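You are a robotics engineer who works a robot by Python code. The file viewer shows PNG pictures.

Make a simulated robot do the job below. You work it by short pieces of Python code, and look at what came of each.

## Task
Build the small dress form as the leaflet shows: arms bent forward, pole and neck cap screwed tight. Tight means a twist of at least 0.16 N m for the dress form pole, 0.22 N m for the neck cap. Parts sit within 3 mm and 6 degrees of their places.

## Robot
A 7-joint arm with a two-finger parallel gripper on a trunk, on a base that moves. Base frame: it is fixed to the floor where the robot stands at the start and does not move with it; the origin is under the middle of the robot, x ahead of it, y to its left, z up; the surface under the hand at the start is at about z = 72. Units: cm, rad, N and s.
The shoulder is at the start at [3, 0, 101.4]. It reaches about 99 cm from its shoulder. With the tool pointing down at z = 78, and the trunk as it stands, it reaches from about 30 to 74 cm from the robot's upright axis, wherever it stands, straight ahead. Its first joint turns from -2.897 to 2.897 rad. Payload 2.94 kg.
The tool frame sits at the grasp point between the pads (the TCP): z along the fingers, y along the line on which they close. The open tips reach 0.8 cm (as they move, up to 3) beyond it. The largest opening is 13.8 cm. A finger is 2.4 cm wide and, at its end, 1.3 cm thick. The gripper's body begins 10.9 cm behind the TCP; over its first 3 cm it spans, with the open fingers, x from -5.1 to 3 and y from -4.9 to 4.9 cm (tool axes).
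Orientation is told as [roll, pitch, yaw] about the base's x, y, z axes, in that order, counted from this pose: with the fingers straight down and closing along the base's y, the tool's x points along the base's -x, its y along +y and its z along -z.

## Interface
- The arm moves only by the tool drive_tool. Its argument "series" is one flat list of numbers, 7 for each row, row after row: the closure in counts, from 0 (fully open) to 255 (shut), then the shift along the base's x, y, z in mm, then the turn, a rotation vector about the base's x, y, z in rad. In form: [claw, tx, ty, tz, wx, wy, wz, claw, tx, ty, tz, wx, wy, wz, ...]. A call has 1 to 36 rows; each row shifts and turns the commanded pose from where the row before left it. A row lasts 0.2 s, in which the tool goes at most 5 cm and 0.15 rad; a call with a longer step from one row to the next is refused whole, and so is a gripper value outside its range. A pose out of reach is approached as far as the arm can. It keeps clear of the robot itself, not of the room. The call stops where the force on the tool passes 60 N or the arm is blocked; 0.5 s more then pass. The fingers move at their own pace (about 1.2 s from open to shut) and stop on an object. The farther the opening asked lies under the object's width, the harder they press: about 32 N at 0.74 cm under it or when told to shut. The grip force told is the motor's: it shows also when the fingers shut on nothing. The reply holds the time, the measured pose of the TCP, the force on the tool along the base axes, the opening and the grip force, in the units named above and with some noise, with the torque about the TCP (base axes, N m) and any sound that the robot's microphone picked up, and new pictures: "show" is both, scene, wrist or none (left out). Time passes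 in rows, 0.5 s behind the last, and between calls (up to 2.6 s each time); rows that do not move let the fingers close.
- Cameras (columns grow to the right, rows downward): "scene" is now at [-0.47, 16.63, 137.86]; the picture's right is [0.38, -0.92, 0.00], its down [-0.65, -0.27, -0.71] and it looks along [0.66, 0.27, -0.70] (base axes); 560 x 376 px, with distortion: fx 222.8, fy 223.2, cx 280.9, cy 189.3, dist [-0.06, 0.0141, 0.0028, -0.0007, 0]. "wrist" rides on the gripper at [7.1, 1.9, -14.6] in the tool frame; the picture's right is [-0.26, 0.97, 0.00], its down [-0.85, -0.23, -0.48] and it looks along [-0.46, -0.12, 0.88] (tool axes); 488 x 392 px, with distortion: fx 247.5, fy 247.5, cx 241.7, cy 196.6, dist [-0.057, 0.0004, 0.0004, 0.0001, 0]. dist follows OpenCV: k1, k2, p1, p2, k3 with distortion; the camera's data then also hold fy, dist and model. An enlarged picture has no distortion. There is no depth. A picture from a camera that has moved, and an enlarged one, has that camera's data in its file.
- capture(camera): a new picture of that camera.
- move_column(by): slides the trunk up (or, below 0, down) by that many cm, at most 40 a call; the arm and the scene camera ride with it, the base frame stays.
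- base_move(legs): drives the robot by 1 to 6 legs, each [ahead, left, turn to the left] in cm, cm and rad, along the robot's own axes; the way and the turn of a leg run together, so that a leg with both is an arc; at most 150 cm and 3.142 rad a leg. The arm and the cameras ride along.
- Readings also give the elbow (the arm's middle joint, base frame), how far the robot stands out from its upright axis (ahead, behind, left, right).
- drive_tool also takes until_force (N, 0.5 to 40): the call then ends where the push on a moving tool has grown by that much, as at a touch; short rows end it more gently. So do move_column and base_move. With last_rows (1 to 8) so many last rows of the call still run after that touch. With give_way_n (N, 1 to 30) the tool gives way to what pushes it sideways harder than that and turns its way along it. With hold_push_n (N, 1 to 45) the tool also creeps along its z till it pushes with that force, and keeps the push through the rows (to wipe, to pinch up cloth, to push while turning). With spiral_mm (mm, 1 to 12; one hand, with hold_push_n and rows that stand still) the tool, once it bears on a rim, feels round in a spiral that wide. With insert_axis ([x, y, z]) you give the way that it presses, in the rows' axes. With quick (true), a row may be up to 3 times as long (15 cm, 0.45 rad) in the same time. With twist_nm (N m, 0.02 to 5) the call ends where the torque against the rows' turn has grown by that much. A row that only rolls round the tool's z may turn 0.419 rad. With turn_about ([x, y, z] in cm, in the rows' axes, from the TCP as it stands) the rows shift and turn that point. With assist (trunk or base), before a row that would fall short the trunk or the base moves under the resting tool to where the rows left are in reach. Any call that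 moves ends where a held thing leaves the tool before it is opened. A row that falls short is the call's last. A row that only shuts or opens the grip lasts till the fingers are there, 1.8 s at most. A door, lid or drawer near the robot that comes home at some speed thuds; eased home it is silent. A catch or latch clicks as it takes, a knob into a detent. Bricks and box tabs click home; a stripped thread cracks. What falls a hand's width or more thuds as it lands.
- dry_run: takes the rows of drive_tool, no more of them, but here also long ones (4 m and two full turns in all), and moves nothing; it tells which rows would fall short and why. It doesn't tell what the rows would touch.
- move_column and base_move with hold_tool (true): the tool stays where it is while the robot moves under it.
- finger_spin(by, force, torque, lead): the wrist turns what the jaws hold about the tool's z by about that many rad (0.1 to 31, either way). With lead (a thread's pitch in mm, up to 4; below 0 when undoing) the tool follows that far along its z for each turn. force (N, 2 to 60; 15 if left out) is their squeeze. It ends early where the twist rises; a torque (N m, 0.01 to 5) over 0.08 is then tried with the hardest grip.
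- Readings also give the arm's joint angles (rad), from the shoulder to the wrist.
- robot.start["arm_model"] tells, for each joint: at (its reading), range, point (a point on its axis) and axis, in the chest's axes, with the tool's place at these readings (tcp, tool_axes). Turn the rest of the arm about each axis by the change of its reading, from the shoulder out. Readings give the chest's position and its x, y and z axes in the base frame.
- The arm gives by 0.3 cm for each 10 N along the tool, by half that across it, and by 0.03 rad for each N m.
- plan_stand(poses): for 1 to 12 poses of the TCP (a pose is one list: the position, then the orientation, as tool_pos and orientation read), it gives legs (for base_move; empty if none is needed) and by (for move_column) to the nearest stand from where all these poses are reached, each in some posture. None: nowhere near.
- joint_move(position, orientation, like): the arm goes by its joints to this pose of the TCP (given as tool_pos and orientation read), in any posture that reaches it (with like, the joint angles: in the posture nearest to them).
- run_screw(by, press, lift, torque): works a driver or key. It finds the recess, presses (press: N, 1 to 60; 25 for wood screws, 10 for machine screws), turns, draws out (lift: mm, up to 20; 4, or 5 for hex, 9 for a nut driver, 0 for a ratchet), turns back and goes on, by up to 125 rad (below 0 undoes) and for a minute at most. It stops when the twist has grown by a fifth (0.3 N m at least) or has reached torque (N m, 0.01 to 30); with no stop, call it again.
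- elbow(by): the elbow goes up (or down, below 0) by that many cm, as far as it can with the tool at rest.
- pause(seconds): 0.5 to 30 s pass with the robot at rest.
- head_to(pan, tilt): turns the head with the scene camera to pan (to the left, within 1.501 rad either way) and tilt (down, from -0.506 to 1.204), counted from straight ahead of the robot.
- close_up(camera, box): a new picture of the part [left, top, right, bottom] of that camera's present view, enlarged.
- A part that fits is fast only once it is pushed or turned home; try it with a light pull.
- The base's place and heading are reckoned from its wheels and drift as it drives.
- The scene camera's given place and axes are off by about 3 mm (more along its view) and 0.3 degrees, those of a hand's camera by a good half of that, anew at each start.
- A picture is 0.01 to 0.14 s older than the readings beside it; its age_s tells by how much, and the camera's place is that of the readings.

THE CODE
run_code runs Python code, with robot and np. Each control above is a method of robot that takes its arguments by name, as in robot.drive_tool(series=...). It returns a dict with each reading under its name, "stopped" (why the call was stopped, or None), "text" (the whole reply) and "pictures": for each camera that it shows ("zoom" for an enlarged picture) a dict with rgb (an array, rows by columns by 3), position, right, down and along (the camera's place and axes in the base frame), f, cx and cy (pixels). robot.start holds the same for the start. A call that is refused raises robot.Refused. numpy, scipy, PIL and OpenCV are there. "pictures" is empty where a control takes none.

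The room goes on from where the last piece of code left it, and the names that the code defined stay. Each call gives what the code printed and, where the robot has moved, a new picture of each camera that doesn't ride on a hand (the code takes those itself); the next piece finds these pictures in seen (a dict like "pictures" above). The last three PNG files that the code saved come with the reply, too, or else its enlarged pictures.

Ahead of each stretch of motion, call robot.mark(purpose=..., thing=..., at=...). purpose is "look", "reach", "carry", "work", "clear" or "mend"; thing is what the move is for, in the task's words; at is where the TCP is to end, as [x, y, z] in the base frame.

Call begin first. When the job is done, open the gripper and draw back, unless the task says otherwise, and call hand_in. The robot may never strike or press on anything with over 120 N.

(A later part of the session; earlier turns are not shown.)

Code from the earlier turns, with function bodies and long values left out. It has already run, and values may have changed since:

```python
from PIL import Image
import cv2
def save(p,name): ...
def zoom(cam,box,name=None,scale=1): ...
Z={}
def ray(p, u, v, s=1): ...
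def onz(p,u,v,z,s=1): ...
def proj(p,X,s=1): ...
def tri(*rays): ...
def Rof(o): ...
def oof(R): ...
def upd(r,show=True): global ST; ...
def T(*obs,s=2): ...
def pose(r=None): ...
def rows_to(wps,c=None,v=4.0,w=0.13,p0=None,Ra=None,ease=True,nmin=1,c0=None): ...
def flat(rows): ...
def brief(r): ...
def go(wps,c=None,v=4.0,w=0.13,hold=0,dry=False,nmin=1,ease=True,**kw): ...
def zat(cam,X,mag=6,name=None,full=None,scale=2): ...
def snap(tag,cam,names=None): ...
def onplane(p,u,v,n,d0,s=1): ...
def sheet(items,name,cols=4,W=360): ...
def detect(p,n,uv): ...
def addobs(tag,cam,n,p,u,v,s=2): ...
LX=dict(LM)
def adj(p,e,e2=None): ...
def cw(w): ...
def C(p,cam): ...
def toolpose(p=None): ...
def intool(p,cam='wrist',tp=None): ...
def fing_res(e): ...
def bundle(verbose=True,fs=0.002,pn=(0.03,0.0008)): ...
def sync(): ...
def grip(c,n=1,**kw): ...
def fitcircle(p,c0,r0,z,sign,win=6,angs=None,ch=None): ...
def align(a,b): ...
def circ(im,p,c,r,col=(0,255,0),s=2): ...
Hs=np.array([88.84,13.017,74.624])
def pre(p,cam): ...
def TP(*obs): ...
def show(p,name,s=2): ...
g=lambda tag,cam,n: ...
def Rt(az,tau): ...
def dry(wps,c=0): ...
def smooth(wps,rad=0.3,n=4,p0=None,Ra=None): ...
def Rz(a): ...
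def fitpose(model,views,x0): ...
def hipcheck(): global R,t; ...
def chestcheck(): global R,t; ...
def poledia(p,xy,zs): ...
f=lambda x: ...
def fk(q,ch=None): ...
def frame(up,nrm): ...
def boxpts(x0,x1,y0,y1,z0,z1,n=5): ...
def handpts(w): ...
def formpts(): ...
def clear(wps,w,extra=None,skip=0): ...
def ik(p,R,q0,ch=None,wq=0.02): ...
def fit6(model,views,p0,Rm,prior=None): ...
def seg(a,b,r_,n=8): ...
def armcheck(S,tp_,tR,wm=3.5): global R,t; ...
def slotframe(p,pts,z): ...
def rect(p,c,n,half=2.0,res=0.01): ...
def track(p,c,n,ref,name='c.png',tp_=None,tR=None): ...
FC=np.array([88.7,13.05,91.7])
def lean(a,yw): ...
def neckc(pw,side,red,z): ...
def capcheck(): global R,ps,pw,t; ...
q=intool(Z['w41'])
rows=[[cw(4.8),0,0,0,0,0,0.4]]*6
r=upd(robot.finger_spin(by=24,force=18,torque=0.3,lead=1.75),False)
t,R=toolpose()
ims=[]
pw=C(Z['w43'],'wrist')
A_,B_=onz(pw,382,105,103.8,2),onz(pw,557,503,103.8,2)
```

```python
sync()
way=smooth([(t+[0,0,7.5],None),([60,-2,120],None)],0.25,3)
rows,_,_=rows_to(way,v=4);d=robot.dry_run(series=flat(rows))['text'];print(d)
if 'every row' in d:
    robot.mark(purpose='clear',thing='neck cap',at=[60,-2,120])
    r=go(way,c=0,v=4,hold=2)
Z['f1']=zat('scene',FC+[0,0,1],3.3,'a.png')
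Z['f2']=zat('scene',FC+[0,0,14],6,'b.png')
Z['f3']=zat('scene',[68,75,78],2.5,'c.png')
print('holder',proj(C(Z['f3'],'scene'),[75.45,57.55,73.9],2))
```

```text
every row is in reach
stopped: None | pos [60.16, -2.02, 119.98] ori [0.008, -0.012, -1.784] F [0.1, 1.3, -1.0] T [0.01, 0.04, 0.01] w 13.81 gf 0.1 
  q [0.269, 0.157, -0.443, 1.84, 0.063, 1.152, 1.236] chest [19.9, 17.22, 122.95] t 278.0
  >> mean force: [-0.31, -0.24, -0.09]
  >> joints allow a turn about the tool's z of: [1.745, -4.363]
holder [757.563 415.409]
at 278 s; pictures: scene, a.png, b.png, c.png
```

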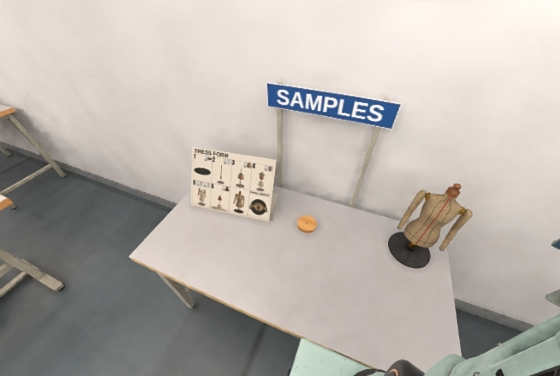

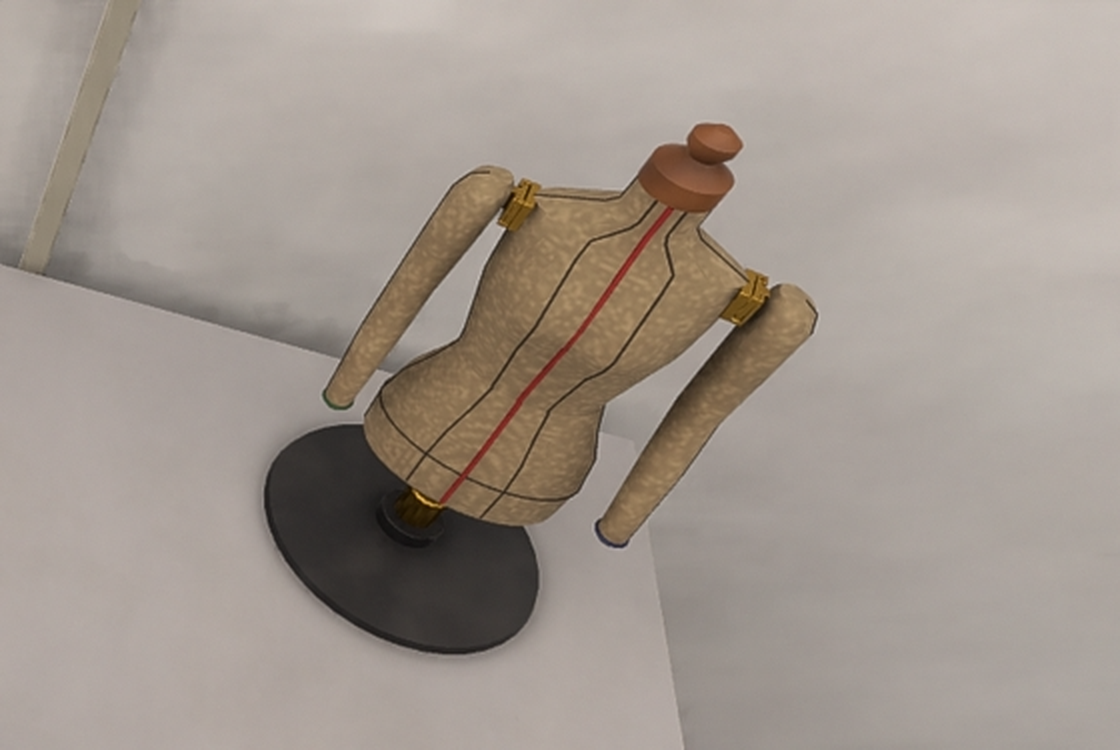

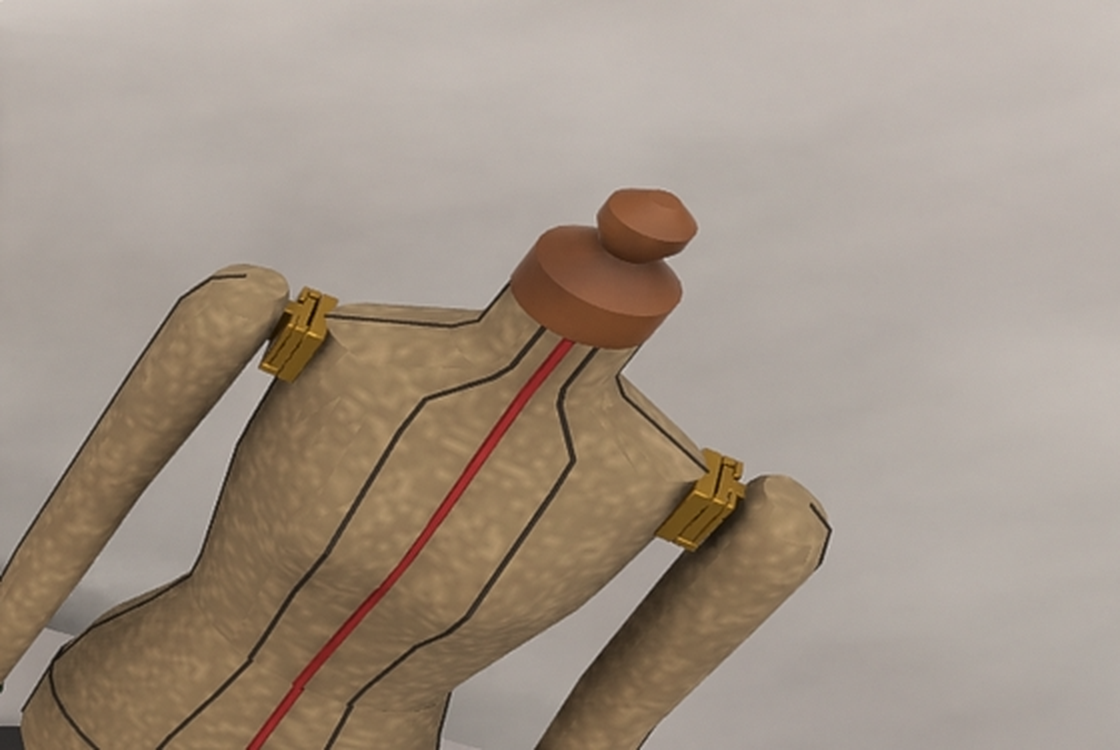

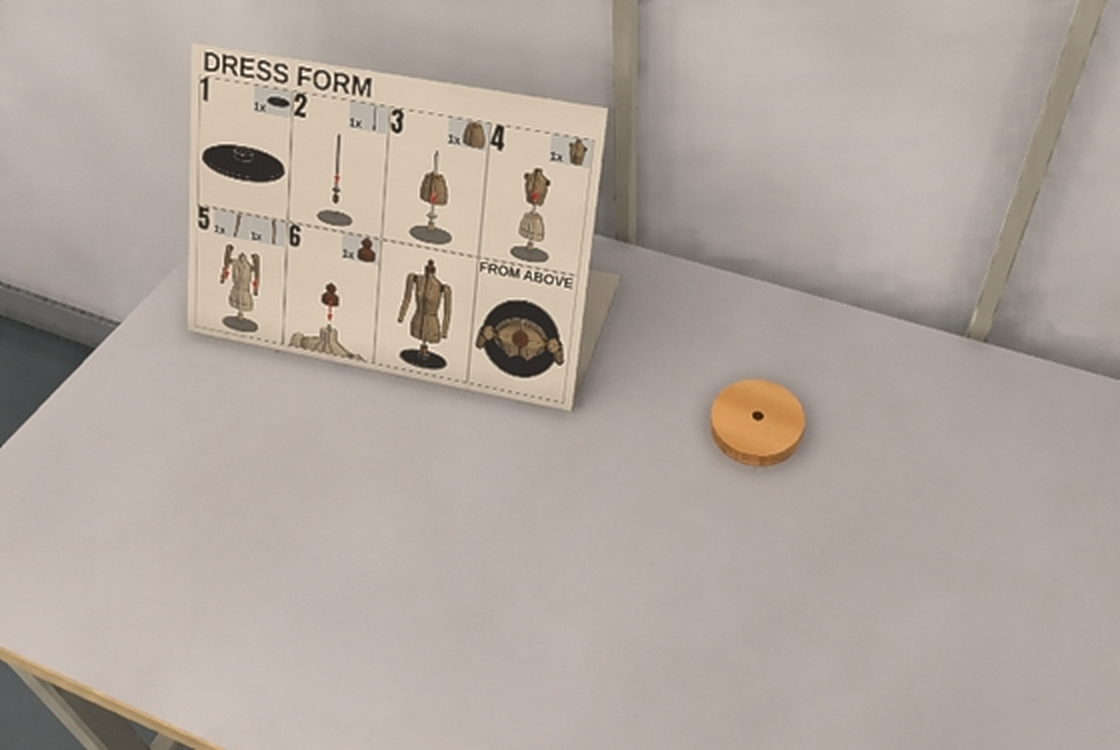

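```python
L=18.1
h0=onz(C(Z['sb'],'scene'),661,594,106.84-L,2)-[89.246,6.81,106.84];h0=Rz(-0.04)@h0;print('held upright',h0)
pf=C(Z['f1'],'scene');ya=1.486-np.pi/2
cen=(onz(pf,537,196,103.8,2)+onz(pf,748,279,103.8,2))/2
for uv,sg in [((612,532),-1),((338,397),1)]:
    h=Rz(-ya)@(onz(pf,*uv,103.77-L,2)-cen)-[0,sg*5.58,0];h[1]*=-sg;d=h-h0;print(h,'tilt deg',np.degrees(d[:2]/L),np.degrees(np.hypot(*d[:2])/L))
```

```text
held upright [ -3.45   -3.338 -18.1  ]
[ -3.477  -2.333 -18.13 ] tilt deg [-0.086  3.179] 3.18031718181052
[ -3.627  -2.562 -18.13 ] tilt deg [-0.561  2.455] 2.518714087898164
at 278 s; pictures: none, as the robot has not moved
```

Request:
hand_in()

```text
Handed in.
```

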